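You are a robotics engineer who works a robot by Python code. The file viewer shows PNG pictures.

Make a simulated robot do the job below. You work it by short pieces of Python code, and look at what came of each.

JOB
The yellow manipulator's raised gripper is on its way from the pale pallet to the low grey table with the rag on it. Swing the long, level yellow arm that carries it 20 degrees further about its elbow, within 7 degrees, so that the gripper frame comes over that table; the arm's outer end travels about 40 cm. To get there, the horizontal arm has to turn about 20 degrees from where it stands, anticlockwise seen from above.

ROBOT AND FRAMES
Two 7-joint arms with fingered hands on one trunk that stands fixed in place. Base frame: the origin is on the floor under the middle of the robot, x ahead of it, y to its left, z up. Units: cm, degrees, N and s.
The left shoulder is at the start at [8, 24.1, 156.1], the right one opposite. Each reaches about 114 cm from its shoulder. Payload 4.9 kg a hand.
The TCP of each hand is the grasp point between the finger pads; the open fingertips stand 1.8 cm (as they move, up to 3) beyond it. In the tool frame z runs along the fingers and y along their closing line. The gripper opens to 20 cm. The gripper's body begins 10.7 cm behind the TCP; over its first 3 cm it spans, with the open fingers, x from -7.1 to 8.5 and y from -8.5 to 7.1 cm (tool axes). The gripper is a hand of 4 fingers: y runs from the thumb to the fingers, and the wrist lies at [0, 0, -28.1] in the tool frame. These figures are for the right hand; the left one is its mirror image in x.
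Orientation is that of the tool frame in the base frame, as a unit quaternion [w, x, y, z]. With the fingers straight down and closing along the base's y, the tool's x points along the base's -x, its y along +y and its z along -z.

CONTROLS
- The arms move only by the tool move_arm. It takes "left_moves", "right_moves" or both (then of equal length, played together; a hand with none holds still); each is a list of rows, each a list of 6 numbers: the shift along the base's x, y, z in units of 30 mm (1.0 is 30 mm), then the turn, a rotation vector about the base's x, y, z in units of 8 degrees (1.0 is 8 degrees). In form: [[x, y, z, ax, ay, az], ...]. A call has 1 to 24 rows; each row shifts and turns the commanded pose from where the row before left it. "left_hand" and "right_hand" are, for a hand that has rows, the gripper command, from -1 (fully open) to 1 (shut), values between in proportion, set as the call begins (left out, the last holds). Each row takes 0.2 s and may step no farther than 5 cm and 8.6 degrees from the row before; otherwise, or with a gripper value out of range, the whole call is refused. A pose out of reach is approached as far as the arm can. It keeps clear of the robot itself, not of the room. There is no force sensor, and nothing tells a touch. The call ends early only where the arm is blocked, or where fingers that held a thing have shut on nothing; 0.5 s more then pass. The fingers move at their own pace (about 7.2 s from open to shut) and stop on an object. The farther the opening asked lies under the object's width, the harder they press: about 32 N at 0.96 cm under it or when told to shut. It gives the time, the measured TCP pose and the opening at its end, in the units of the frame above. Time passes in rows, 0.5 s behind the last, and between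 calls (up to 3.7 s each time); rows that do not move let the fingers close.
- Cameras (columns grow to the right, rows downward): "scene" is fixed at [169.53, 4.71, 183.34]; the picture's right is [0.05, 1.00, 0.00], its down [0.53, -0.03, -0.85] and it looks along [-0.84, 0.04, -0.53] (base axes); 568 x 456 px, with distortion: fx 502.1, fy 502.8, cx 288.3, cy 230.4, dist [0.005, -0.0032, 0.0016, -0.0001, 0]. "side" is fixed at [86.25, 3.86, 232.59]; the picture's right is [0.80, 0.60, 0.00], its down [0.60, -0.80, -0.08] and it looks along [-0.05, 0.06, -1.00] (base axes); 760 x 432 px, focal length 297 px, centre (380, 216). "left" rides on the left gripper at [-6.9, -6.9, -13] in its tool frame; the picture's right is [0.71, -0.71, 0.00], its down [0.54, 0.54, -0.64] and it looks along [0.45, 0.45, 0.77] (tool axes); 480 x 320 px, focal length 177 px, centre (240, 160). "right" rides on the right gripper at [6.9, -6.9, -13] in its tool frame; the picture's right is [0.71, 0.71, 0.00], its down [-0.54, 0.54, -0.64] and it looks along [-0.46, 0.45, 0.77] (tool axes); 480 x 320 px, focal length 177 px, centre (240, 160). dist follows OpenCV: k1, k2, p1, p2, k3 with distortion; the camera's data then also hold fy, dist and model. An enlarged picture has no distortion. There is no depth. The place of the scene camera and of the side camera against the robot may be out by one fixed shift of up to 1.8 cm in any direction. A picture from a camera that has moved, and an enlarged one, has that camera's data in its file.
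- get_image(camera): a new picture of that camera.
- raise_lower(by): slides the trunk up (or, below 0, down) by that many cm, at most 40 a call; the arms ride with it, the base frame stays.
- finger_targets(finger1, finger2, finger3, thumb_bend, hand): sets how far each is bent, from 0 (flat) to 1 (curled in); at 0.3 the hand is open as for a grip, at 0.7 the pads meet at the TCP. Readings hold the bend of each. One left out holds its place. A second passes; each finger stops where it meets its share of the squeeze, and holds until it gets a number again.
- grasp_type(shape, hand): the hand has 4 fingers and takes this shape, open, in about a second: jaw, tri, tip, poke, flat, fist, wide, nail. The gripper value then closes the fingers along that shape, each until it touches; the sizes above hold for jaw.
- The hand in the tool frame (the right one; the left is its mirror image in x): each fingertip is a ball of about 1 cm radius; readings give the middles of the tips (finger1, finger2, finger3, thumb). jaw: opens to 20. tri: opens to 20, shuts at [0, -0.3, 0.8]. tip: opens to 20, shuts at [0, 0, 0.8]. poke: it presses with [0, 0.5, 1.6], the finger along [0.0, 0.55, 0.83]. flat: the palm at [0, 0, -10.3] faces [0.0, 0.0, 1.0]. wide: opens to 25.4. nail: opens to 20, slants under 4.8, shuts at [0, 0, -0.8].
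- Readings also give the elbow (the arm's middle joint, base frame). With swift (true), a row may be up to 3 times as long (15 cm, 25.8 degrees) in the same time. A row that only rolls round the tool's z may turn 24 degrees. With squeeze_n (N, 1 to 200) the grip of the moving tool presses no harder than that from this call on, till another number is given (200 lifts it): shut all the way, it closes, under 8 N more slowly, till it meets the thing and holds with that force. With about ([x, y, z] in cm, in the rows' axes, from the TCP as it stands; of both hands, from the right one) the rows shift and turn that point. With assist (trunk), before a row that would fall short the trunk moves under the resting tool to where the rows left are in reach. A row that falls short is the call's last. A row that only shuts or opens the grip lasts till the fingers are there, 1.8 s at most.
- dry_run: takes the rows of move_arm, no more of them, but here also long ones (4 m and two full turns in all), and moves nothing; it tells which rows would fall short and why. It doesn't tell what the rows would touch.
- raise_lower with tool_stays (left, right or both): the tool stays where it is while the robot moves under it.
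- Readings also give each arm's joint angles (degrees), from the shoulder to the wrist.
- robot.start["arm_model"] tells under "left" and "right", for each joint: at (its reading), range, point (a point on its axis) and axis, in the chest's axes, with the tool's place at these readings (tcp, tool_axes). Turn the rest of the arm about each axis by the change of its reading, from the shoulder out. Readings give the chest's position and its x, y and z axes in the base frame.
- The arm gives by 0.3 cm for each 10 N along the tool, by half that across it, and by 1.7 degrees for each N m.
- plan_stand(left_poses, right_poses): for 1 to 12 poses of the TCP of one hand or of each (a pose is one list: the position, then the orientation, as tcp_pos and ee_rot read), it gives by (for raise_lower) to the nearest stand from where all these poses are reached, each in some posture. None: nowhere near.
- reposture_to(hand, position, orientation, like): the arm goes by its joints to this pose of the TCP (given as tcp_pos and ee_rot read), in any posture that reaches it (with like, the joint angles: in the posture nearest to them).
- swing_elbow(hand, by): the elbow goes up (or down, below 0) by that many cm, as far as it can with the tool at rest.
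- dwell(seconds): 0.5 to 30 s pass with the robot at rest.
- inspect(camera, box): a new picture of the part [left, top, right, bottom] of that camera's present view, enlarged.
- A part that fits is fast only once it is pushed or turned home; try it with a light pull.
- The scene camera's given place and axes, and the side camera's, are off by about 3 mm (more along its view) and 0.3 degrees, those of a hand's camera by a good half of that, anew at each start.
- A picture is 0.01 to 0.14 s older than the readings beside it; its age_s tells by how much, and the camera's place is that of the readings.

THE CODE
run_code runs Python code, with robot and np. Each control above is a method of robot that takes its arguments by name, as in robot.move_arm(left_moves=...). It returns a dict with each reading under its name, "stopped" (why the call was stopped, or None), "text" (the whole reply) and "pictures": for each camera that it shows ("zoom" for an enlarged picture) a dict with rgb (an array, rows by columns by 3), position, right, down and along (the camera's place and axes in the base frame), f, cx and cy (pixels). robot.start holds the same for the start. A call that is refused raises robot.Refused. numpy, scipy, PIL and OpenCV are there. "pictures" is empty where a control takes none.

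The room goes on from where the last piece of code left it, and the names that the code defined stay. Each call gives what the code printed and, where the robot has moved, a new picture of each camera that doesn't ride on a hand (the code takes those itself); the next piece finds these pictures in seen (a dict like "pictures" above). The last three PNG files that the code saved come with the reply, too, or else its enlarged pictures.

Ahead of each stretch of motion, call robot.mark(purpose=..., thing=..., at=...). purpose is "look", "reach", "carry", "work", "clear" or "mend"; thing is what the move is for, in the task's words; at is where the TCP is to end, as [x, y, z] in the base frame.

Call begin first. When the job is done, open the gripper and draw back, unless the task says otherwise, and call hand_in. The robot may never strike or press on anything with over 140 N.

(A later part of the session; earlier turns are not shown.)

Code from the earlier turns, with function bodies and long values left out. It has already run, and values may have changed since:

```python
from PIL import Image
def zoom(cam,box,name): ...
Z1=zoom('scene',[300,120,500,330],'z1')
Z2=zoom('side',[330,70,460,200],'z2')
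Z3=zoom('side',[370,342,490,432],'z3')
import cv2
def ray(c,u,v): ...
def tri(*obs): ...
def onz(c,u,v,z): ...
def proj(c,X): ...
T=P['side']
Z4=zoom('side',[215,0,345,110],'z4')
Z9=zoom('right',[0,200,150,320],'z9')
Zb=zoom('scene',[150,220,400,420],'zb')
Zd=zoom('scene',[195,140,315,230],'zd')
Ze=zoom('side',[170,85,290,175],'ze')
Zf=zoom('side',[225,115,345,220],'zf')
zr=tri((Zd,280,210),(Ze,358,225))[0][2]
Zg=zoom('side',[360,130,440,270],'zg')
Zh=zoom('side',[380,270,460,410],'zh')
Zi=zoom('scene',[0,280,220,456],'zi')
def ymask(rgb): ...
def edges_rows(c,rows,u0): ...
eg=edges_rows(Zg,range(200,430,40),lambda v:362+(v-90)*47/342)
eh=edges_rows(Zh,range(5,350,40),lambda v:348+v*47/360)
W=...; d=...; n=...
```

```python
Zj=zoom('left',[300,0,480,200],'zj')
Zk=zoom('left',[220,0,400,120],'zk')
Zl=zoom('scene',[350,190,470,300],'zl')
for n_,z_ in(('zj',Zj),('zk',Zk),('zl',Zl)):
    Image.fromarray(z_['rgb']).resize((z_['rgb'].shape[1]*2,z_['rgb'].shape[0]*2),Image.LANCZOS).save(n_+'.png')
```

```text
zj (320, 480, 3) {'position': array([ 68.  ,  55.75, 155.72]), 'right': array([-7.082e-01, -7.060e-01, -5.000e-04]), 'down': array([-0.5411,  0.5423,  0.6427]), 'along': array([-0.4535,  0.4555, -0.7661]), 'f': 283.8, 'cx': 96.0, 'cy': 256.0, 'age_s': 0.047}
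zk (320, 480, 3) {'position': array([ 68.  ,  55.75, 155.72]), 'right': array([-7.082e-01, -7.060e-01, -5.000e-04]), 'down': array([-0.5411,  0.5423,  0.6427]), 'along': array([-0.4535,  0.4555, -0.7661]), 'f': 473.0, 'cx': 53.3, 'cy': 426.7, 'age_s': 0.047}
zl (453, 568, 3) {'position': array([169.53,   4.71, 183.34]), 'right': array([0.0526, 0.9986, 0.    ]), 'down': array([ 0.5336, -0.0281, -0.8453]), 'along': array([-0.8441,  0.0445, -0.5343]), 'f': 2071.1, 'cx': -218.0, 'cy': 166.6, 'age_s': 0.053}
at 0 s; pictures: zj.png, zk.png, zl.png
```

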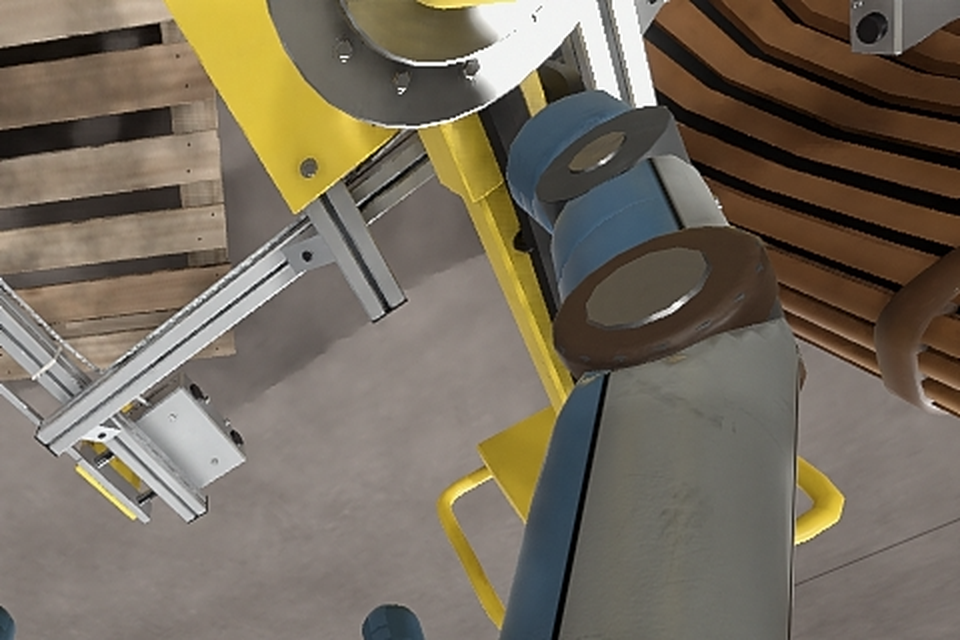

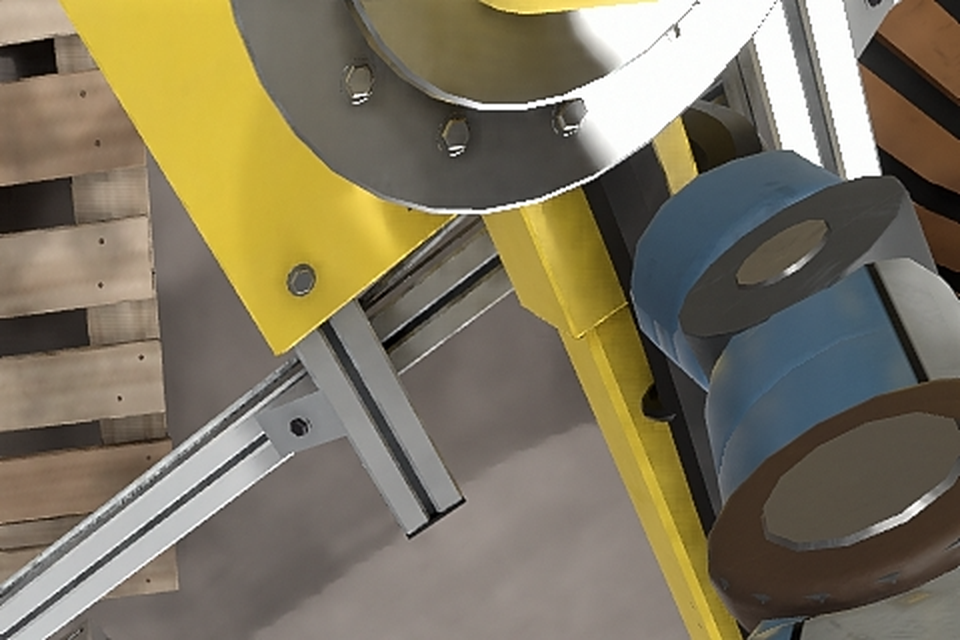

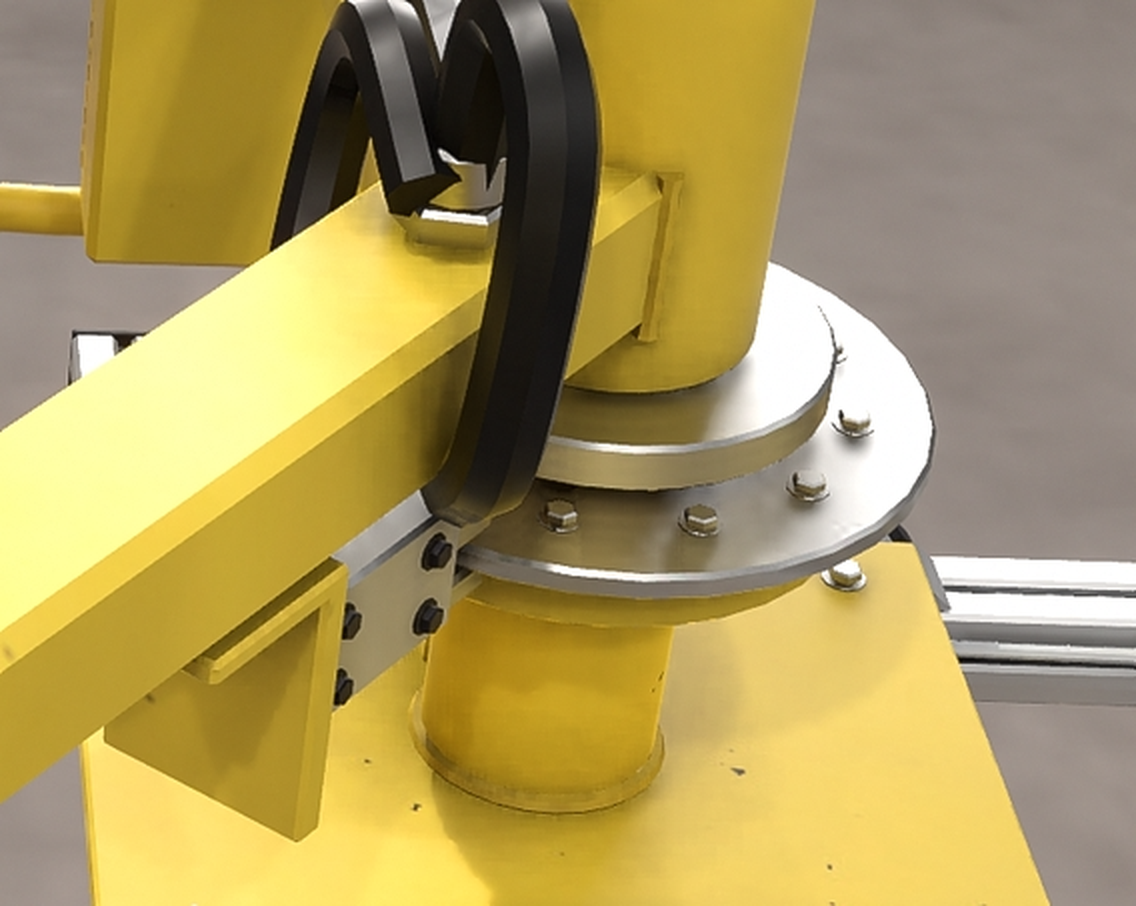

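```python
print('handle TL',tri((Z1,137,55),(Zj,832/2,508/2)))
print('handle BR',tri((Z4,489,152),(Zj,446/2,503/2)))
for uv in[(878,340),(885,388),(900,402),(925,412),(955,255),(900,290)]: print(uv,onz(Zj,uv[0]/2,uv[1]/2,95),onz(Zj,uv[0]/2,uv[1]/2,97.6))
print('stub end R',tri((Zj,390/2,312/2),(Z2,278,53)))
print('stub end L',onz(Z2,162,173,97.3))
print('crossbar R back',onz(Zj,198/2,517/2,88.6))
print('hose clip2',tri((Z1,266,130),(Z2,232,97)))
for uv in[(350,50),(552,230),(420,407),(185,260)]: print(uv,onz(Zf,*uv,15),onz(Zf,*uv,25))
# manipulator column
print('column',onz(T,555,380,0))
```

```text
handle TL (array([-16.4,  32.3, 104.3]), [0.73, 0.73])
handle BR (array([-14. ,  69.9,  72.2]), [0.09, 0.09])
(878, 340) [-4.3 20.3 95. ] [-1.2 21.8 97.6]
(885, 388) [-12.3  20.6  95. ] [-8.9 22.1 97.6]
(900, 402) [-15.9  19.6  95. ] [-12.3  21.2  97.6]
(925, 412) [-19.8  17.7  95. ] [-16.1  19.3  97.6]
(955, 255) [ 1.4 13.3 95. ] [ 4.2 15.1 97.6]
(900, 290) [ 0.9 17.7 95. ] [ 3.8 19.4 97.6]
stub end R (array([37.6, 56.9, 97.3]), [0.31, 0.31])
stub end L [34.8 33.3 97.3]
crossbar R back [26.9 95.7 88.6]
hose clip2 (array([ 44.4,  40.5, 119.9]), [0.12, 0.12])
(350, 50) [-25.2  24.9  15. ] [-20.1  23.9  25. ]
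(552, 230) [24.6 20.5 15. ] [27.4 19.7 25. ]
(420, 407) [ 25.2 -19.1  15. ] [ 28. -18.  25.]
(185, 260) [-25.1 -23.4  15. ] [-19.9 -22.1  25. ]
column [255.3  -2.5   0. ]
at 0 s; pictures: none, as the robot has not moved
```

```python
W0=np.array([62.3,42.4]);a0=np.arctan2(-2.4+11.4,14.9-96.5);print(np.degrees(a0))
b_=np.array([np.cos(a0),np.sin(a0)]);l_=np.array([-b_[1],b_[0]])
def loc(p): q=np.array(p[:2])-W0;return np.array([q@b_,q@l_]).round(1)
for z in (98,100,102,104,106):
    print(z,'side L',[loc(onz(Z2,*uv,z)) for uv in[(170,82),(236,141)]],'leftcam R',[loc(onz(Zk,uv[0]/2,uv[1]/2,z)) for uv in[(560,335),(680,640),(590,340),(715,640)]])
print('box corner',loc([18.1,8.2]),'bar end',loc([14.9,-2.4]),'handle',loc([-16.4,32.3]),loc([-17.6,32.1]),loc([-14,69.9]),'ctl',loc([-12.2,60.6]),'stub',loc([34.8,33.3]))
print('ctl box corner',tri((Z4,459,143),(Z1,300,122))) 
# trunk silhouette in the scene camera on the plane x=-9
def onx(c,u,v,x):
    p,d=ray(c,u,v);return (p+d*(x-p[0])/d[0]).round(1)
for uv in[(45,0),(498,0),(57,150),(498,150),(67,255),(498,250),(80,450),(500,450)]: print(uv,onx(Zd,*uv,-9))
Zm=zoom('scene',[315,130,440,235],'zm')
Zn=zoom('left',[380,0,480,140],'zn');Image.fromarray(Zn['rgb']).resize((960,640),Image.LANCZOS).save('zn.png')
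Zo=zoom('right',[290,0,480,130],'zo');Image.fromarray(Zo['rgb']).resize((960,640),Image.LANCZOS).save('zo.png')
```

```text
173.70605181104892
98 side L [array([34.4,  1.9]), array([21.6,  1.8])] leftcam R [array([20.2, -1.9]), array([43. , -2.6]), array([21.5, -0.6]), array([44.5, -0.8])]
100 side L [array([33.4,  2.4]), array([20.9,  2.3])] leftcam R [array([19.4, -2.3]), array([41.4, -3.1]), array([20.6, -1.1]), array([42.8, -1.3])]
102 side L [array([32.5,  2.9]), array([20.2,  2.7])] leftcam R [array([18.5, -2.7]), array([39.7, -3.5]), array([19.7, -1.6]), array([41.1, -1.7])]
104 side L [array([31.6,  3.4]), array([19.5,  3.3])] leftcam R [array([17.7, -3.1]), array([38.2, -3.8]), array([18.8, -2. ]), array([39.5, -2.2])]
106 side L [array([30.7,  3.9]), array([18.7,  3.8])] leftcam R [array([16.9, -3.5]), array([36.5, -4.2]), array([18. , -2.5]), array([37.7, -2.7])]
box corner [40.2 38.8] bar end [42.2 49.7] handle [77.1 18.7] [78.3 19. ] [ 78.9 -19. ] ctl [76.  -9.9] stub [26.3 12.1]
ctl box corner (array([-1.7, 58.9, 97.7]), [0.64, 0.64])
(45, 0) [ -9.  -17.2 112.6]
(498, 0) [ -9.   18.6 111.8]
(57, 150) [ -9.  -17.4  99.6]
(498, 150) [-9.  18.8 98.7]
(67, 255) [ -9.  -17.4  89.9]
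(498, 250) [-9.  18.9 89.4]
(80, 450) [ -9.  -17.9  70.5]
(500, 450) [-9.  19.4 69.2]
zm (453, 568, 3) {'position': array([169.53,   4.71, 183.34]), 'right': array([0.0526, 0.9986, 0.    ]), 'down': array([ 0.5336, -0.0281, -0.8453]), 'along': array([-0.8441,  0.0445, -0.5343]), 'f': 2167.7, 'cx': -101.3, 'cy': 433.3, 'age_s': 0.053}
zn (320, 480, 3) {'position': array([ 68.  ,  55.75, 155.72]), 'right': array([-7.082e-01, -7.060e-01, -5.000e-04]), 'down': array([-0.5411,  0.5423,  0.6427]), 'along': array([-0.4535,  0.4555, -0.7661]), 'f': 405.4, 'cx': -68.6, 'cy': 365.7, 'age_s': 0.047}
zo (320, 480, 3) {'position': array([ 59.6 , -46.64, 147.41]), 'right': array([-0.7056,  0.7086,  0.0008]), 'down': array([0.5426, 0.5396, 0.6438]), 'along': array([ 0.4557,  0.4547, -0.7652]), 'f': 436.6, 'cx': -110.8, 'cy': 393.8, 'age_s': 0.042}
at 0 s; pictures: zm.png, zn.png, zo.png
```

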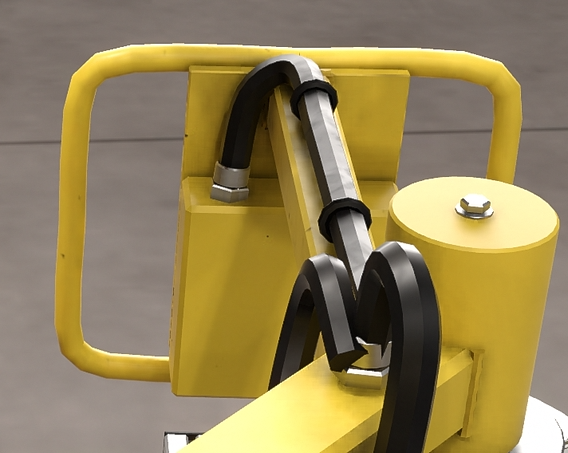

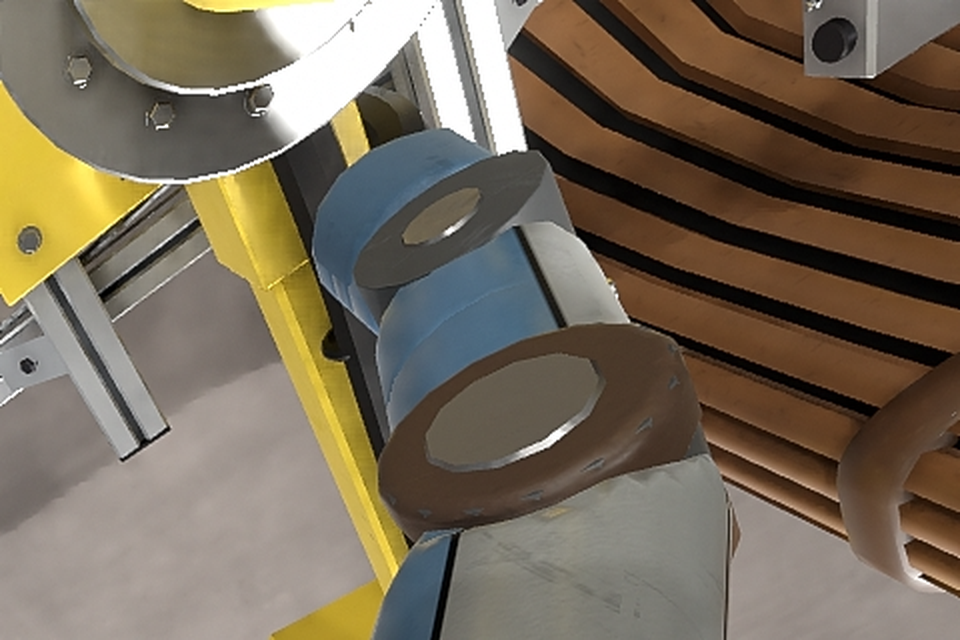

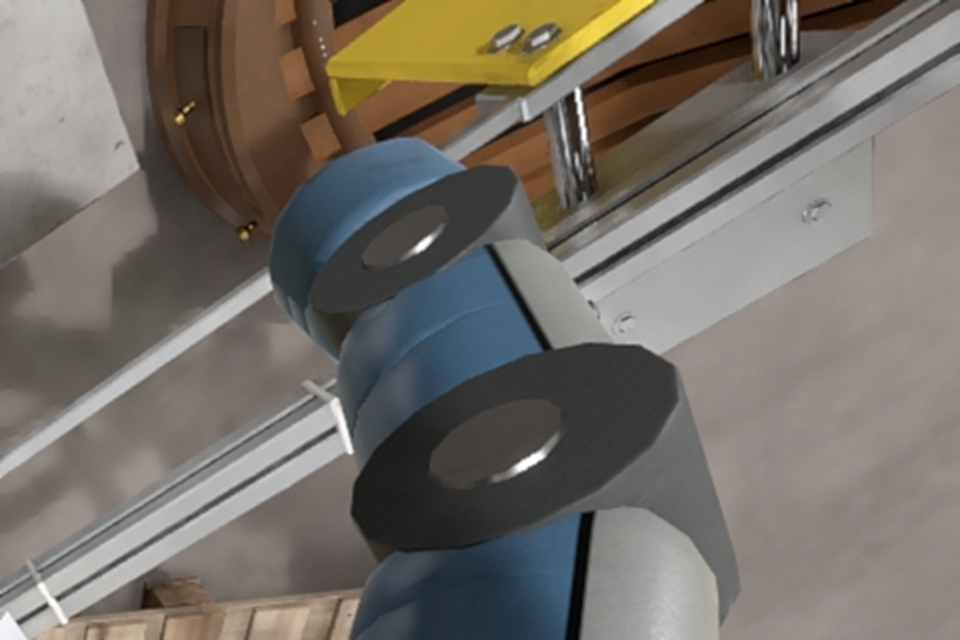

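```python
def onlat(c,u,v,lat):
    p,d=ray(c,u,v);t=(lat-(p[:2]-W0)@l_)/(d[:2]@l_);X=p+t*d;return X.round(1),loc(X)
print(onlat(Z4,459,143,-9.8),onlat(Z4,417,103,-9.8),onlat(Z4,480,205,-9.8),onlat(Z4,383,32,-9.8))
print(onlat(Zm,186,207,9.8),onlat(Zm,181,180,9.8),onlat(Zm,173,396,9.8),onlat(Zm,190,68,9.8))
import matplotlib;matplotlib.use('Agg');import matplotlib.pyplot as plt
def rect(a,b,c,d,n=25):
    t=np.linspace(0,1,n)[:,None];C=np.array([[a,c],[b,c],[b,d],[a,d],[a,c]],float)
    return np.vstack([C[i]+(C[i+1]-C[i])*t for i in range(4)])
parts=dict(boom=rect(0,76,-2.2,2.2,80),ctl=rect(68,77,-10,10),loop=rect(76,80,-20.5,20.5),cyl=rect(24,40.2,38.8,51),bar=rect(-42,42.2,47.5,52),stub=rect(-26,26.3,10,14.3),rail=rect(16,20.5,-56,56),rail2=rect(-20.5,-16,-56,56),bar2=rect(-42,42,-52,-47.5))
def Rz(a): a=np.radians(a);return np.array([[np.cos(a),-np.sin(a)],[np.sin(a),np.cos(a)]])
RAD=117;H0=134.0
E=W0-RAD*np.array([np.cos(np.radians(H0)),np.sin(np.radians(H0))])
def place(th,ph):
    Wc=E+Rz(th)@(W0-E);return {k:Wc+v@Rz(173.7+th+ph).T for k,v in parts.items()}
def sd(p,c=(-10.7,0.7),h=(10.3,18.2),r=6):
    q=np.abs(p-np.array(c))-(np.array(h)-r);return np.linalg.norm(np.maximum(q,0),axis=1)+np.minimum(q.max(1),0)-r
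phs=list(range(0,-36,-3))
print('   ',*['%9d'%p for p in phs])
for th in range(0,23,1):
    row=[]
    for ph in phs:
        d_={k:sd(v).min() for k,v in place(th,ph).items()};k=min(d_,key=d_.get);row.append('%5.1f%4s'%(d_[k],k))
    print('%3d'%th,*row)
fig,ax=plt.subplots(1,4,figsize=(18,6))
for a_,(th,ph) in zip(ax,[(0,0),(10,0),(15,-16),(20,0)]):
    for v in place(th,ph).values():a_.plot(*v.T,'b')
    a_.plot(*rect(-21,-.4,-17.5,18.9).T,'r');a_.plot([31,41.7,85,74.6,31],[-75.5,-16.2,-24,-83.5,-75.5],'k');Wc=E+Rz(th)@(W0-E);a_.plot([E[0],Wc[0]],[E[1],Wc[1]],'y');a_.set_aspect('equal');a_.set_title(str((th,ph)))
plt.tight_layout();plt.savefig('plan.png')
```

```text
(array([-4. , 59.6, 94.3]), array([67.7, -9.8])) (array([-11. ,  60.3,  94.9]), array([74.8, -9.8])) (array([-5. , 59.7, 80.9]), array([68.8, -9.8])) (array([-12. ,  60.4, 105.5]), array([75.8, -9.8]))
(array([-6.2, 40.1, 95.5]), array([67.8,  9.8])) (array([-13.6,  40.9,  94.7]), array([75.3,  9.8])) (array([-4.2, 39.9, 76.7]), array([65.9,  9.8])) (array([-13.2,  40.9, 106.1]), array([74.9,  9.8]))
Traceback (most recent call last):
  File "code12", line 5, in <module>
    import matplotlib;matplotlib.use('Agg');import matplotlib.pyplot as plt
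    ^^^^^^^^^^^^^^^^^
ModuleNotFoundError: No module named 'matplotlib'
at 0 s; pictures: none, as the robot has not moved
```

```python
def rect(a,b,c,d,n=25):
    t=np.linspace(0,1,n)[:,None];C=np.array([[a,c],[b,c],[b,d],[a,d],[a,c]],float)
    return np.vstack([C[i]+(C[i+1]-C[i])*t for i in range(4)])
parts=dict(boom=rect(0,76,-2.2,2.2,80),ctl=rect(67.5,77,-10,10),loop=rect(76,80,-20.5,20.5),cyl=rect(24,40.2,38.8,51),bar=rect(-42,42.2,47.5,52),stub=rect(-26,26.3,10,14.3),rail=rect(16,20.5,-56,56),rail2=rect(-20.5,-16,-56,56),bar2=rect(-42,42,-52,-47.5))
def Rz(a): a=np.radians(a);return np.array([[np.cos(a),-np.sin(a)],[np.sin(a),np.cos(a)]])
RAD=117;H0=134.0
E=W0-RAD*np.array([np.cos(np.radians(H0)),np.sin(np.radians(H0))])
def place(th,ph):
    Wc=E+Rz(th)@(W0-E);return {k:Wc+v@Rz(173.7+th+ph).T for k,v in parts.items()}
def sd(p,c=(-10.7,0.7),h=(10.3,18.2),r=6):
    q=np.abs(p-np.array(c))-(np.array(h)-r);return np.linalg.norm(np.maximum(q,0),axis=1)+np.minimum(q.max(1),0)-r
phs=list(range(0,-36,-3))
print('   ',*['%9d'%p for p in phs])
for th in range(0,23,1):
    row=[]
    for ph in phs:
        d_={k:sd(v).min() for k,v in place(th,ph).items()};k=min(d_,key=d_.get);row.append('%5.1f%4s'%(d_[k],k))
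    print('%3d'%th,*row)
ims=[]
for th,ph in [(0,0),(10,0),(15,-16),(20,0)]:
    im=np.full((500,450,3),255,np.uint8)
    def pl(v,c): v=np.array(v,float);cv2.polylines(im,[np.c_[(v[:,0]+65)*2,(130-v[:,1])*2].astype(np.int32)],False,c,1,cv2.LINE_AA)
    for v in place(th,ph).values():pl(v,(0,0,255))
    pl(rect(-21,-.4,-17.5,18.9),(255,0,0));pl(np.c_[[31,41.7,85,74.6,31],[-75.5,-16.2,-24,-83.5,-75.5]],(0,0,0));pl([E,E+Rz(th)@(W0-E)],(200,150,0));ims.append(im)
Image.fromarray(np.hstack(ims)).save('plan.png')
```

```text
0        -3        -6        -9       -12       -15       -18       -21       -24       -27       -30       -33
  0  11.5loop  12.7 bar  10.4 bar   8.3 bar   6.3 bar   4.5 bar   2.8 bar   1.8 bar   2.4 bar   4.4 bar   6.5 bar   8.4 bar
  1   8.8loop  12.0 bar   9.7 bar   7.5 bar   5.5 bar   3.6 bar   1.9 bar   0.4 bar   0.0 bar   1.7 bar   3.8 bar   5.7 bar
  2   6.2loop  10.3loop   9.0 bar   6.8 bar   4.7 bar   2.8 bar   1.0 bar  -0.6 bar  -1.9 bar  -1.1 bar   1.1 bar   3.1 bar
  3   3.9loop   7.9loop   8.4 bar   6.1 bar   4.0 bar   2.0 bar   0.2 bar  -1.5 bar  -2.9 bar  -3.7 bar  -1.4 bar   0.6 bar
  4   2.0loop   5.8loop   7.8 bar   5.5 bar   3.3 bar   1.3 bar  -0.6 bar  -2.3 bar  -3.8 bar  -5.2 bar  -3.8 bar  -2.2 bar
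  5   1.0loop   4.2loop   7.2 bar   4.9 bar   2.6 bar   0.6 bar  -1.3 bar  -3.1 bar  -4.7 bar  -6.1 bar  -6.4 bar  -5.0 bar
  6   1.2loop   3.2loop   6.3loop   4.3 bar   2.0 bar  -0.1 bar  -2.0 bar  -3.9 bar  -5.5 bar  -7.0 bar  -8.3 bar  -6.5 bar
  7   2.1loop   3.2loop   5.4loop   4.0 bar   1.5 bar  -0.7 bar  -2.7 bar  -4.6 bar  -6.3 bar  -7.8 bar  -9.2 bar  -8.4 bar
  8  -0.6 ctl   3.0 ctl   5.3loop   3.8 bar   1.2 bar  -1.3 bar  -3.3 bar  -5.2 bar  -7.0 bar  -8.6 bar -10.0 bar -10.0 bar
  9  -2.8 ctl   0.6 ctl   4.1 ctl   3.7 bar   1.1 bar  -1.5 bar  -3.9 bar  -5.9 bar  -7.7 bar  -9.3 bar -10.3 bar -10.3 bar
 10  -3.2 ctl  -1.2 ctl   1.9 ctl   4.2 bar   1.1 bar  -1.5 bar  -4.1 bar  -6.4 bar  -8.3 bar -10.0 bar -10.3 bar -10.2 cyl
 11  -2.3 ctl  -1.5 ctl   0.4 ctl   3.2 ctl   1.9 bar  -1.3 bar  -4.0 bar  -6.4 bar  -8.6 bar -10.3 bar -10.3 bar -10.3 cyl
 12  -3.6boom  -0.6 ctl   0.1 ctl   1.9 ctl   2.6 cyl   0.1 bar  -3.2 bar  -6.3 bar  -8.3 bar -10.3 bar -10.2 cyl -10.3 cyl
 13  -6.2boom  -3.0boom   0.1boom   1.6 ctl   2.4 cyl   0.3 cyl  -1.9 cyl  -4.2 cyl  -6.7 bar  -9.6 bar -10.2 cyl -10.3 cyl
 14  -8.4boom  -5.7boom  -2.6boom   0.3boom   2.7 cyl   0.2 cyl  -1.9 cyl  -4.1 cyl  -6.3 cyl  -8.2 cyl -10.0 cyl -10.3 cyl
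 15 -10.2boom  -8.1boom  -5.3boom  -2.3boom   0.3boom   0.9 cyl  -1.8 cyl  -4.0 cyl  -6.1 cyl  -7.9 cyl  -9.7 cyl -10.2 cyl
 16 -10.1boom -10.0boom  -7.9boom  -5.1boom  -2.4boom   0.1boom  -0.6 cyl  -3.5 cyl  -6.0 cyl  -7.7 cyl  -9.4 cyl -10.2 cyl
 17  -9.9boom -10.1boom  -9.9boom  -7.7boom  -5.0boom  -2.6boom  -0.1boom  -1.3 cyl  -3.9 cyl  -6.5 cyl  -9.1 cyl -10.3 cyl
 18 -10.0boom -10.3boom  -9.8boom -10.2boom  -7.7boom  -5.2boom  -2.8boom  -0.4boom  -1.3 cyl  -3.8 cyl  -6.5 cyl  -9.1 cyl
 19 -10.1boom -10.2boom -10.2boom -10.1boom -10.3boom  -7.8boom  -5.5boom  -3.1boom  -0.8boom  -1.2 cyl  -3.8 cyl  -6.4 cyl
 20 -10.3boom  -9.9boom -10.1boom -10.3boom -10.2boom -10.3boom  -8.0boom  -5.8boom  -3.5boom  -1.2boom  -1.1 cyl  -3.7 cyl
 21 -10.1boom -10.0boom -10.2boom -10.1boom -10.2boom -10.2boom -10.2boom  -8.2boom  -6.1boom  -3.9boom  -1.6boom  -1.0 cyl
 22  -9.9boom -10.3boom -10.0boom -10.2boom -10.1boom -10.1boom -10.1boom -10.1boom  -8.6boom  -6.6boom  -4.4boom  -2.1boom
at 0 s; pictures: plan.png
```

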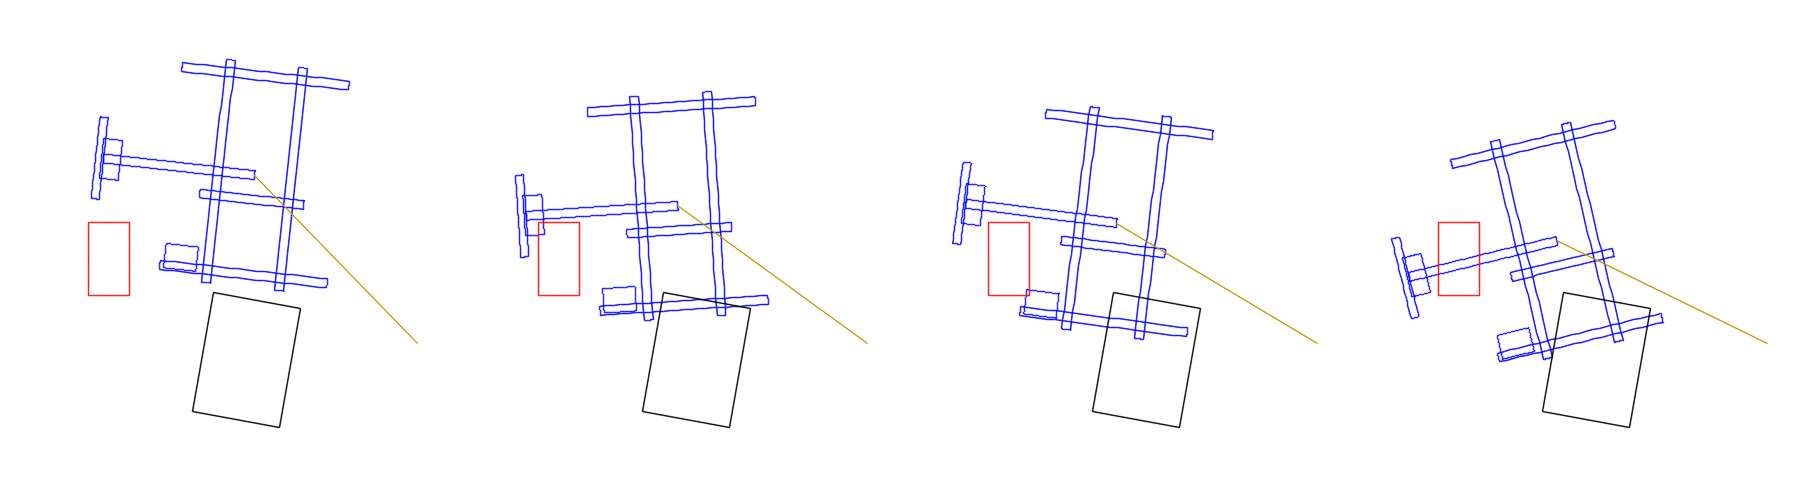

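```python
from scipy.spatial.transform import Rotation as Ro, Slerp
st=robot.start
def Rq(q): return Ro.from_quat([q[1],q[2],q[3],q[0]])
def qq(R): q=R.as_quat();return [q[3],q[0],q[1],q[2]]
def tips(s,h): return np.array(s[h+'_tcp_pos'])+Rq(s[h+'_ee_rot']).apply(s[h+'_fingertips'])
def mk(z,pts,name):
    im=z['rgb'].copy()
    for p in pts:
        u,v=proj(z,p);r=z['f']/((p-z['position'])@z['along']);cv2.circle(im,(int(u),int(v)),int(r),(255,0,0),1)
    Image.fromarray(im).save(name+'.png')
mk(zoom('scene',[0,120,140,220],'a'),tips(st,'right'),'a')
mk(zoom('scene',[450,70,568,160],'b'),tips(st,'left'),'b')
mk(zoom('side',[200,265,300,345],'c'),tips(st,'right'),'c')
DOWN=Rq([0,0,1,0])
def yaw(a): return Ro.from_euler('z',a,degrees=True)
def row(p0,R0,p1,R1): return list((np.array(p1)-p0)/3)+list((R1*R0.inv()).as_rotvec(degrees=True)/8)
def frame_pt(b,l,th=0,ph=0): return E+Rz(th)@(W0-E)+Rz(173.7+th+ph)@np.array([b,l])
pl0=np.array(st['left_tcp_pos']);pr0=np.array(st['right_tcp_pos'])
A=np.r_[frame_pt(18.2,-33),92];B=np.r_[frame_pt(18.2,-33,15.5,-14.5),92]
r=robot.dry_run(left_moves=[row(pl0,DOWN,A,yaw(38.7)*DOWN),row(A,DOWN,B,DOWN)]);print(r)
A=np.r_[W0,126];B=np.r_[frame_pt(0,0,15.5,-14.5),126]
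r=robot.dry_run(left_moves=[row(pl0,DOWN,A,DOWN),row(A,DOWN,B,yaw(15.5)*DOWN)]);print(r['text'])
A=np.r_[frame_pt(-18.2,36),92];B=np.r_[frame_pt(-18.2,36,15.5,-14.5),92]
for y_ in(38.7,-51.3):
    r=robot.dry_run(right_moves=[row(pr0,DOWN,A,yaw(y_)*DOWN),row(A,DOWN,B,DOWN)]);print(r['text'])
```

```text
a (453, 568, 3) {'position': array([169.53,   4.71, 183.34]), 'right': array([0.0526, 0.9986, 0.    ]), 'down': array([ 0.5336, -0.0281, -0.8453]), 'along': array([-0.8441,  0.0445, -0.5343]), 'f': 2040.7, 'cx': 1170.4, 'cy': 472.0, 'age_s': 0.053}
b (453, 568, 3) {'position': array([169.53,   4.71, 183.34]), 'right': array([0.0526, 0.9986, 0.    ]), 'down': array([ 0.5336, -0.0281, -0.8453]), 'along': array([-0.8441,  0.0445, -0.5343]), 'f': 2418.5, 'cx': -778.9, 'cy': 782.5, 'age_s': 0.053}
c (432, 760, 3) {'position': array([ 86.25,   3.86, 232.59]), 'right': array([0.8018, 0.5976, 0.    ]), 'down': array([ 0.5958, -0.7995, -0.076 ]), 'along': array([-0.0454,  0.0609, -0.9971]), 'f': 1605.6, 'cx': 1082.0, 'cy': -264.6, 'age_s': 0.051}
{'stopped': None, 'text': 'every row is in reach\nleft fingertips at the last pose, as now bent (base frame): [[36.0, 58.9, 91.2], [20.6, 60.7, 91.2], [18.9, 45.2, 91.2], [34.3, 43.5, 91.2]]', 'every row is in reach': '', 'left fingertips at the last pose, as now bent (base frame)': [[36.0, 58.9, 91.2], [20.6, 60.7, 91.2], [18.9, 45.2, 91.2], [34.3, 43.5, 91.2]], 'pictures': {}}
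every row is in reach
left fingertips at the last pose, as now bent (base frame): [[53.1, 20.4, 125.2], [39.6, 28.1, 125.2], [31.9, 14.6, 125.2], [45.4, 6.9, 125.2]]
every row is in reach
right fingertips at the last pose, as now bent (base frame): [[49.0, -26.7, 91.3], [50.7, -11.4, 91.2], [66.0, -13.0, 91.3], [64.4, -28.4, 91.3]]
every row is in reach
right fingertips at the last pose, as now bent (base frame): [[50.7, -11.4, 91.3], [66.0, -13.0, 91.2], [64.3, -28.4, 91.3], [48.9, -26.7, 91.3]]
at 0 s; pictures: scene, side, a.png, b.png, c.png
```

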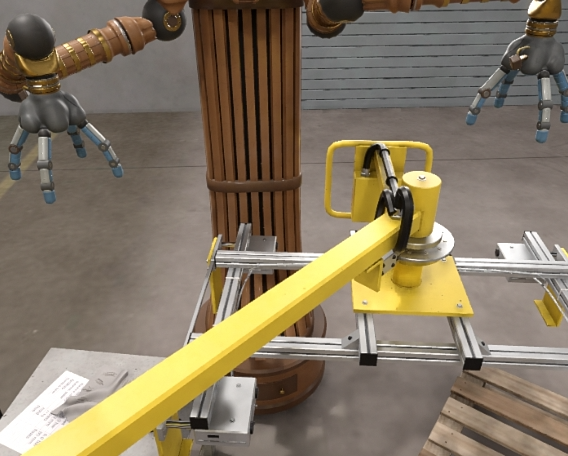

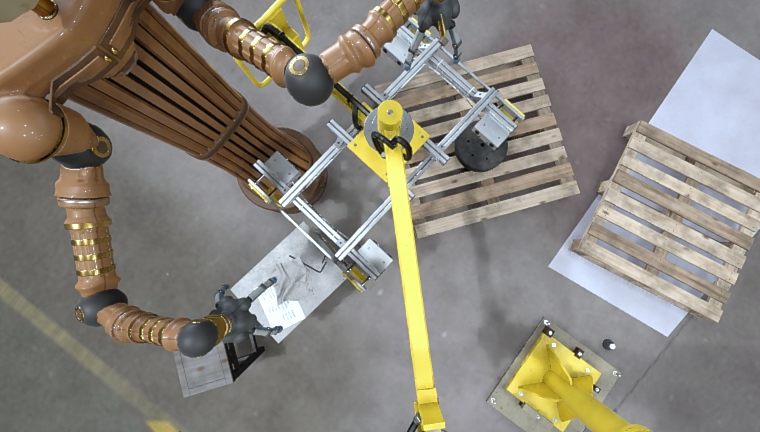

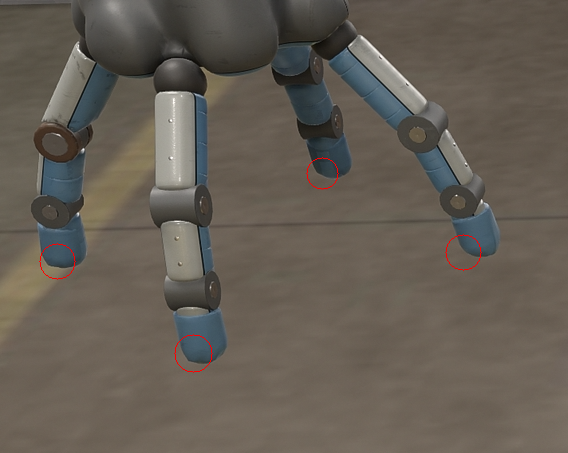

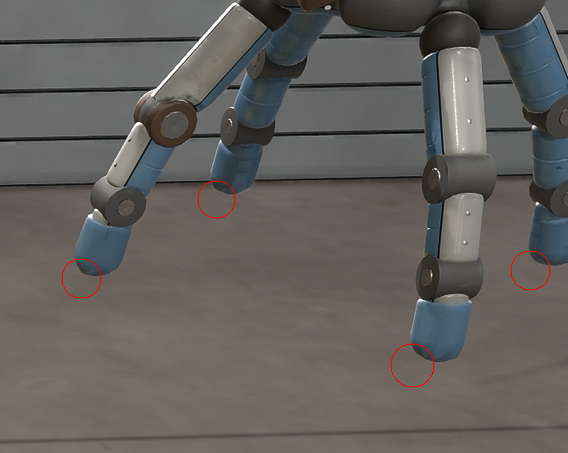

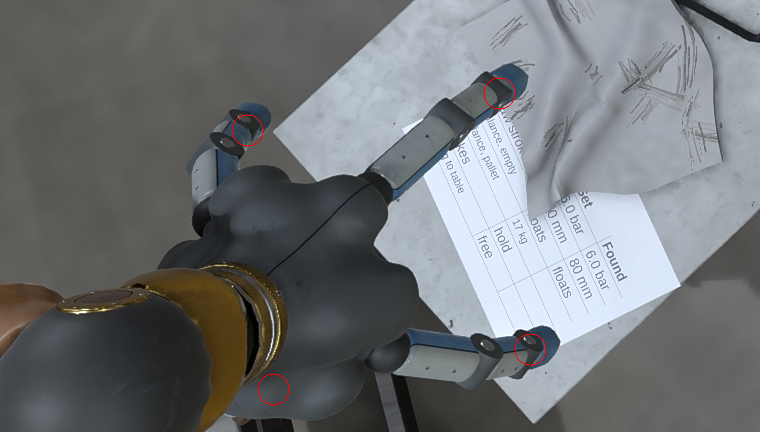

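```python
OFF=np.array([0.3,0.9,1.0])
CH=np.array(st['chest position']);CA=np.array(st['chest axes']).T
def fk(h,q):
    m=st['arm_model'][h];R=np.eye(3);t=np.zeros(3);pts=[];axs=[]
    for i in range(7):
        p=R@m['point'][i]+t;a=R@m['axis'][i];pts.append(CA@p+CH);axs.append(CA@a)
        Ri=Ro.from_rotvec(a/np.linalg.norm(a)*np.radians(q[i]-m['at'][i])).as_matrix();R=Ri@R;t=Ri@(t-p)+p
    return CA@(R@m['tcp']+t)+CH,Ro.from_matrix(CA@R@np.array(m['tool_axes']).T),np.array(pts),np.array(axs)
def sim(h,q,wps):
    q=np.array(q,float);rg=np.array(st['arm_model'][h]['range'])
    for p1,R1 in wps:
        p0,R0,_,_=fk(h,q);sl=Slerp([0,1],Ro.concatenate([R0,R1]))
        for s in np.linspace(0,1,40):
            for _ in range(3):
                p,R,pts,ax=fk(h,q);e=np.r_[(p0+(p1-p0)*s-p)/100,(sl(s)*R.inv()).as_rotvec()]
                J=np.vstack([np.cross(ax,(p-pts)/100).T,ax.T]);q=np.clip(q+np.degrees(J.T@np.linalg.solve(J@J.T+1e-5*np.eye(6),e)),rg[:,0],rg[:,1])
        p,R,pts,ax=fk(h,q);print(h,p.round(1),'elbow',pts[3].round(0),'wrist',pts[5].round(0),q.round(0))
ql=st['left_joint angles'];qr=st['right_joint angles']
def beam_pt(r,th=0): return E+Rz(H0+th)@np.array([r,0])
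print('A');sim('left',ql,[(np.r_[W0,126],DOWN),(np.r_[frame_pt(0,0,15.5,-14.5),126],yaw(15)*DOWN)])
sim('right',qr,[(np.r_[frame_pt(-18.2,36),91],yaw(38.7)*DOWN),(np.r_[frame_pt(-18.2,36,15.5,-14.5),91],yaw(39.7)*DOWN)])
print('B');sim('left',ql,[(np.r_[frame_pt(18.2,-33),91],yaw(38.7)*DOWN),(np.r_[frame_pt(18.2,-33,15.5,-14.5),91],yaw(39.7)*DOWN)])
bd=np.array([np.cos(np.radians(H0)),np.sin(np.radians(H0)),0]);TILT=Ro.from_rotvec(-bd*np.radians(12));print(TILT.apply([0,0,-1]))
sim('right',qr,[(np.r_[beam_pt(85),128],TILT*DOWN),(np.r_[beam_pt(85),119],TILT*DOWN),(np.r_[beam_pt(85,15.5),119],yaw(15.5)*TILT*DOWN)])
Zp=zoom('side',[320,160,420,290],'zp')
Zq=zoom('side',[360,20,480,130],'zq')
Zr=zoom('right',[210,90,360,250],'zr');Image.fromarray(Zr['rgb']).resize((960,640),Image.LANCZOS).save('zr.png')
```

```text
A
left [ 62.3  42.4 126. ] elbow [ 48.   4. 159.] wrist [ 62.  42. 154.] [-32.  94.  96. 108. -92. -83.  15.]
left [ 42.8  17.6 126. ] elbow [ 23. -18. 161.] wrist [ 43.  18. 154.] [-76.  97.  96. 143. -89. -81.  38.]
right [76.4  4.6 91. ] elbow [ 47. -20. 133.] wrist [ 76.   5. 119.] [  0.  59. -82.  44.  62. -73. -83.]
right [ 57.6 -19.9  91. ] elbow [ 31. -50. 128.] wrist [ 58. -20. 119.] [  56.   52. -108.   99.   49.  -82.  -76.]
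B
left [47.8 77.2 91. ] elbow [ 46.  41. 138.] wrist [ 48.  77. 119.] [ 18.  69. 111.  68. -77. -63.  35.]
left [27.7 52.2 91. ] elbow [ 49.  22. 138.] wrist [ 28.  52. 119.] [ -7.  69. 134. 120. -47. -67.   0.]
[ 0.14955915  0.1444276  -0.9781476 ]
right [ 84.5  19.4 128. ] elbow [ 51. -14. 151.] wrist [ 80.  15. 155.] [ -8.  81. -69.  46.  67. -87. -39.]
right [ 84.5  19.4 119. ] elbow [ 51. -14. 146.] wrist [ 80.  15. 146.] [ -9.  76. -71.  43.  65. -81. -41.]
right [ 70.3   1.4 119. ] elbow [ 47. -39. 138.] wrist [ 67.  -4. 146.] [ 26.  65. -78.  96.  65. -92. -41.]
zp (432, 760, 3) {'position': array([ 86.25,   3.86, 232.59]), 'right': array([0.8018, 0.5976, 0.    ]), 'down': array([ 0.5958, -0.7995, -0.076 ]), 'along': array([-0.0454,  0.0609, -0.9971]), 'f': 988.0, 'cx': 413.2, 'cy': 186.1, 'age_s': 0.051}
zq (432, 760, 3) {'position': array([ 86.25,   3.86, 232.59]), 'right': array([0.8018, 0.5976, 0.    ]), 'down': array([ 0.5958, -0.7995, -0.076 ]), 'along': array([-0.0454,  0.0609, -0.9971]), 'f': 1167.7, 'cx': 222.9, 'cy': 769.7, 'age_s': 0.051}
zr (320, 480, 3) {'position': array([ 59.6 , -46.64, 147.41]), 'right': array([-0.7056,  0.7086,  0.0008]), 'down': array([0.5426, 0.5396, 0.6438]), 'along': array([ 0.4557,  0.4547, -0.7652]), 'f': 354.8, 'cx': 150.0, 'cy': 140.0, 'age_s': 0.042}
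at 0 s; pictures: zp.png, zq.png, zr.png
```

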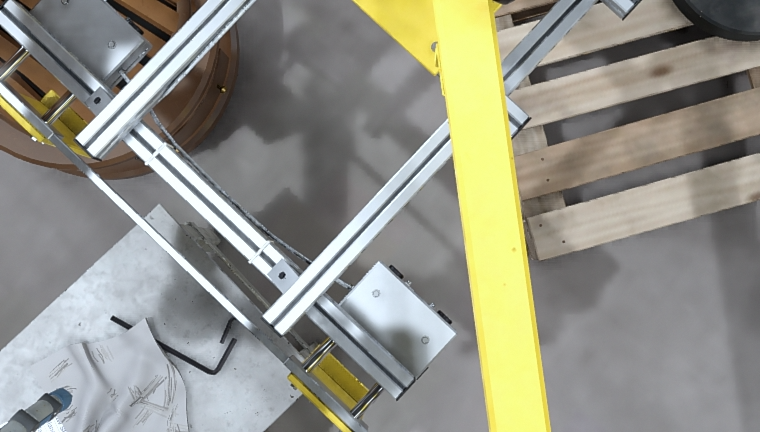

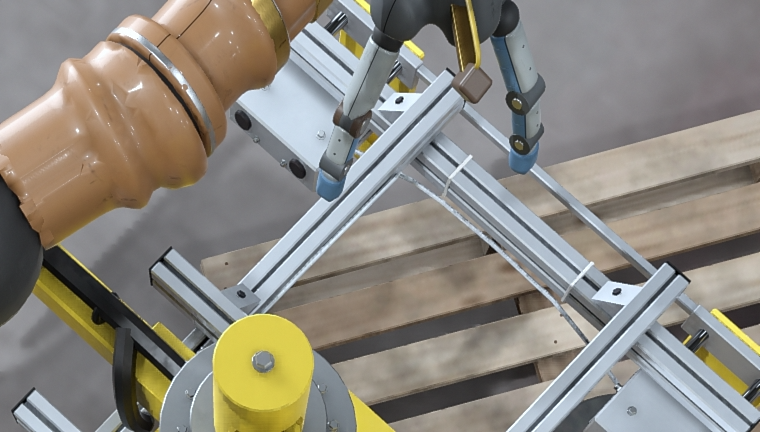

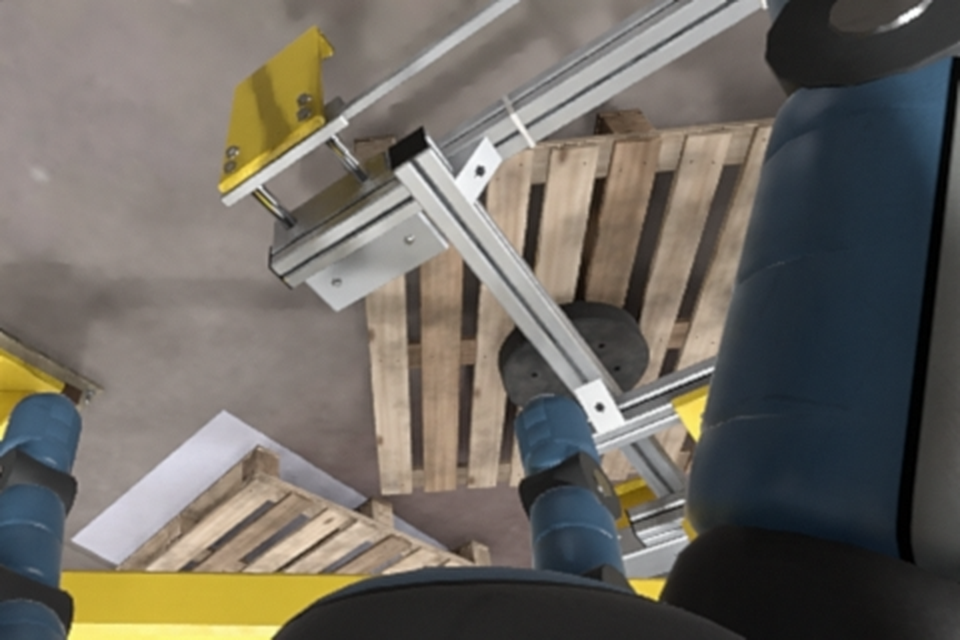

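```python
cmd_p=np.array(st['right_tcp_pos']);cmd_R=DOWN
def go(ps,Rs,dry=False,**kw):
    global cmd_p,cmd_R,last
    rows=[];p,R=cmd_p,cmd_R
    for p1,R1 in zip(ps,Rs):
        rows.append([float(x) for x in row(p,R,p1,R1)]);p,R=np.array(p1,float),R1
    if dry: print(robot.dry_run(right_moves=rows)['text'],max(np.linalg.norm(r[:3])*3 for r in rows));return
    last=robot.move_arm(right_moves=rows,**kw);cmd_p,cmd_R=p,R
    print('stopped',last['stopped'],'t',last['clock'],'cmd',p.round(2),'tcp',last['right_tcp_pos'],'rot err',(Rq(last['right_ee_rot'])*R.inv()).as_rotvec(degrees=True).round(1),'gap',last['right_finger_gap'],'\n tips',last['right_fingertips'],'elbow',last['right_elbow'],'chest',last['chest position'])
def ease(n): t=np.arange(1,n+1)/n;return t*t*(3-2*t)
G0=np.array([55.7,-6.9,88.6])-OFF
pre=G0+[0,0,8]
s=ease(18);c1=np.array([G0[0],G0[1]-2,118]);p0=cmd_p.copy()
ps=[(1-t)**2*p0+2*t*(1-t)*c1+t*t*pre for t in s];Rs=[yaw(38.7*t)*DOWN for t in s]
go(ps,Rs,dry=True)
robot.mark(purpose='reach',thing="end bar of the yellow arm's gripper frame",at=[float(x) for x in G0+[0,0,-1]])
go(ps,Rs,right_hand=-0.2)
H=robot.get_image(camera='right')['pictures']['right']
im=cv2.resize(H['rgb'],None,fx=2,fy=2,interpolation=cv2.INTER_CUBIC)
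for dl in(-2.25,2.25):
    for b in np.arange(-15,16,3):
        u,v=proj(H,np.r_[G0[:2]+b*b_+dl*l_,G0[2]])*2;cv2.circle(im,(int(u),int(v)),2,(255,0,0),-1)
Image.fromarray(im).save('h.png')
```

```text
every row is in reach
right fingertips at the last pose, as now bent (base frame): [[46.8, -14.5, 94.9], [48.5, 0.8, 94.8], [63.8, -0.9, 94.9], [62.2, -16.3, 94.9]] 4.491798523980266
stopped None t 4.5 cmd [55.4 -7.8 95.6] tcp [55.32, -7.73, 95.5] rot err [-0.   0.1 -0.3] gap 11.92 
 tips [[6.91, -0.01, 0.76], [-0.08, 6.87, 0.8], [-6.88, 0.0, 0.85], [0.03, -7.08, 0.83]] elbow [41.33, -45.36, 134.75] chest [0.85, 0.11, 156.0]
at 5 s; pictures: scene, side, h.png
```

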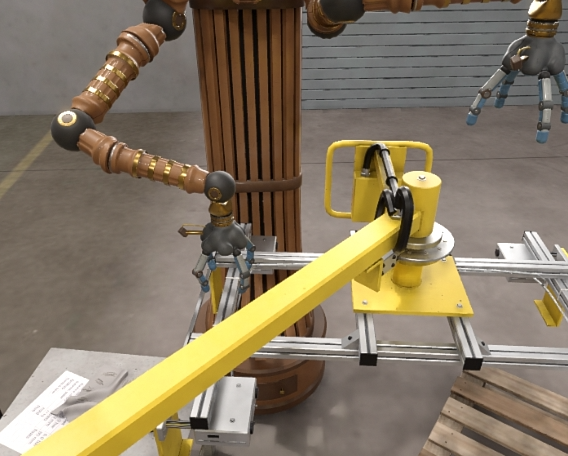

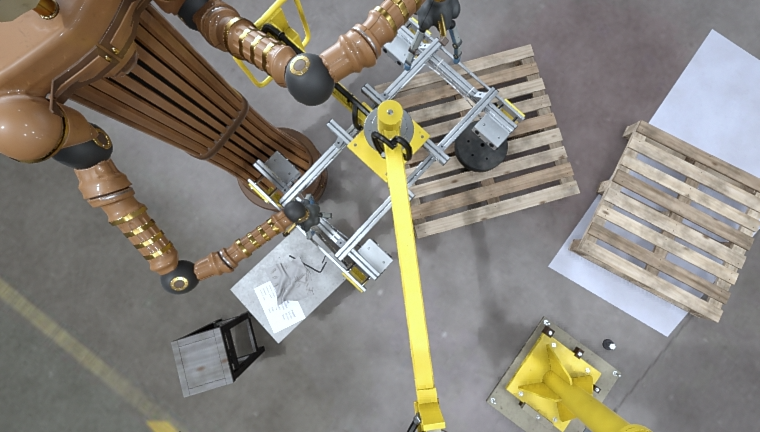

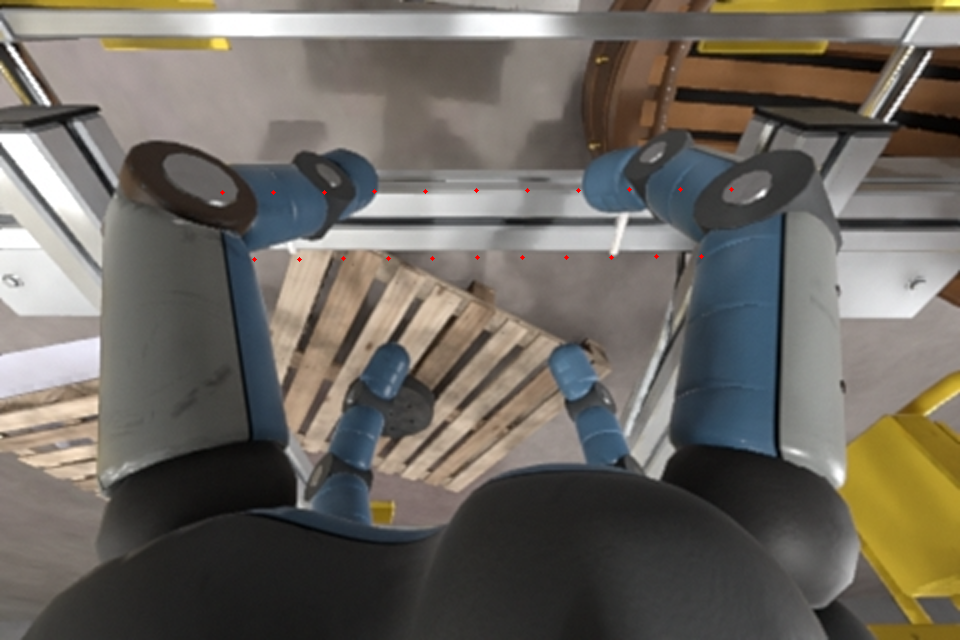

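```python
G=np.r_[G0[:2]+0.2*l_,86.0]
p0=cmd_p.copy();ps=[p0+(G-p0)*t for t in ease(6)]
go(ps,[cmd_R]*6)
go([G],[cmd_R],right_hand=1)
H=robot.get_image(camera='right')['pictures']['right']
Image.fromarray(cv2.resize(H['rgb'],None,fx=2,fy=2,interpolation=cv2.INTER_CUBIC)).save('h.png')
_=zoom('scene',[170,220,280,330],'a')
_=zoom('side',[330,70,460,200],'b')
```

```text
stopped None t 6.9 cmd [55.38 -8.   86.  ] tcp [55.31, -7.83, 86.04] rot err [-0.   0.1 -0.3] gap 11.92 
 tips [[6.91, -0.01, 0.76], [-0.08, 6.87, 0.8], [-6.88, 0.0, 0.85], [0.03, -7.08, 0.83]] elbow [39.48, -43.16, 130.06] chest [0.84, 0.12, 156.0]
stopped None t 10.0 cmd [55.38 -8.   86.  ] tcp [55.4, -8.04, 85.95] rot err [-0.1  0.2 -0.7] gap 5.67 
 tips [[2.99, -0.65, 0.41], [-0.78, 2.98, 0.46], [-2.98, 0.8, 0.51], [-0.06, -3.55, 0.72]] elbow [39.41, -43.04, 129.96] chest [0.85, 0.06, 156.01]
a (453, 568, 3) {'position': array([169.53,   4.71, 183.34]), 'right': array([0.0526, 0.9986, 0.    ]), 'down': array([ 0.5336, -0.0281, -0.8453]), 'along': array([-0.8441,  0.0445, -0.5343]), 'f': 2072.6, 'cx': 545.1, 'cy': 43.0, 'age_s': 0.109}
b (432, 760, 3) {'position': array([ 86.25,   3.86, 232.59]), 'right': array([0.8018, 0.5976, 0.    ]), 'down': array([ 0.5958, -0.7995, -0.076 ]), 'along': array([-0.0454,  0.0609, -0.9971]), 'f': 988.0, 'cx': 330.2, 'cy': 485.2, 'age_s': 0.106}
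at 10 s; pictures: scene, side, h.png, a.png, b.png
```

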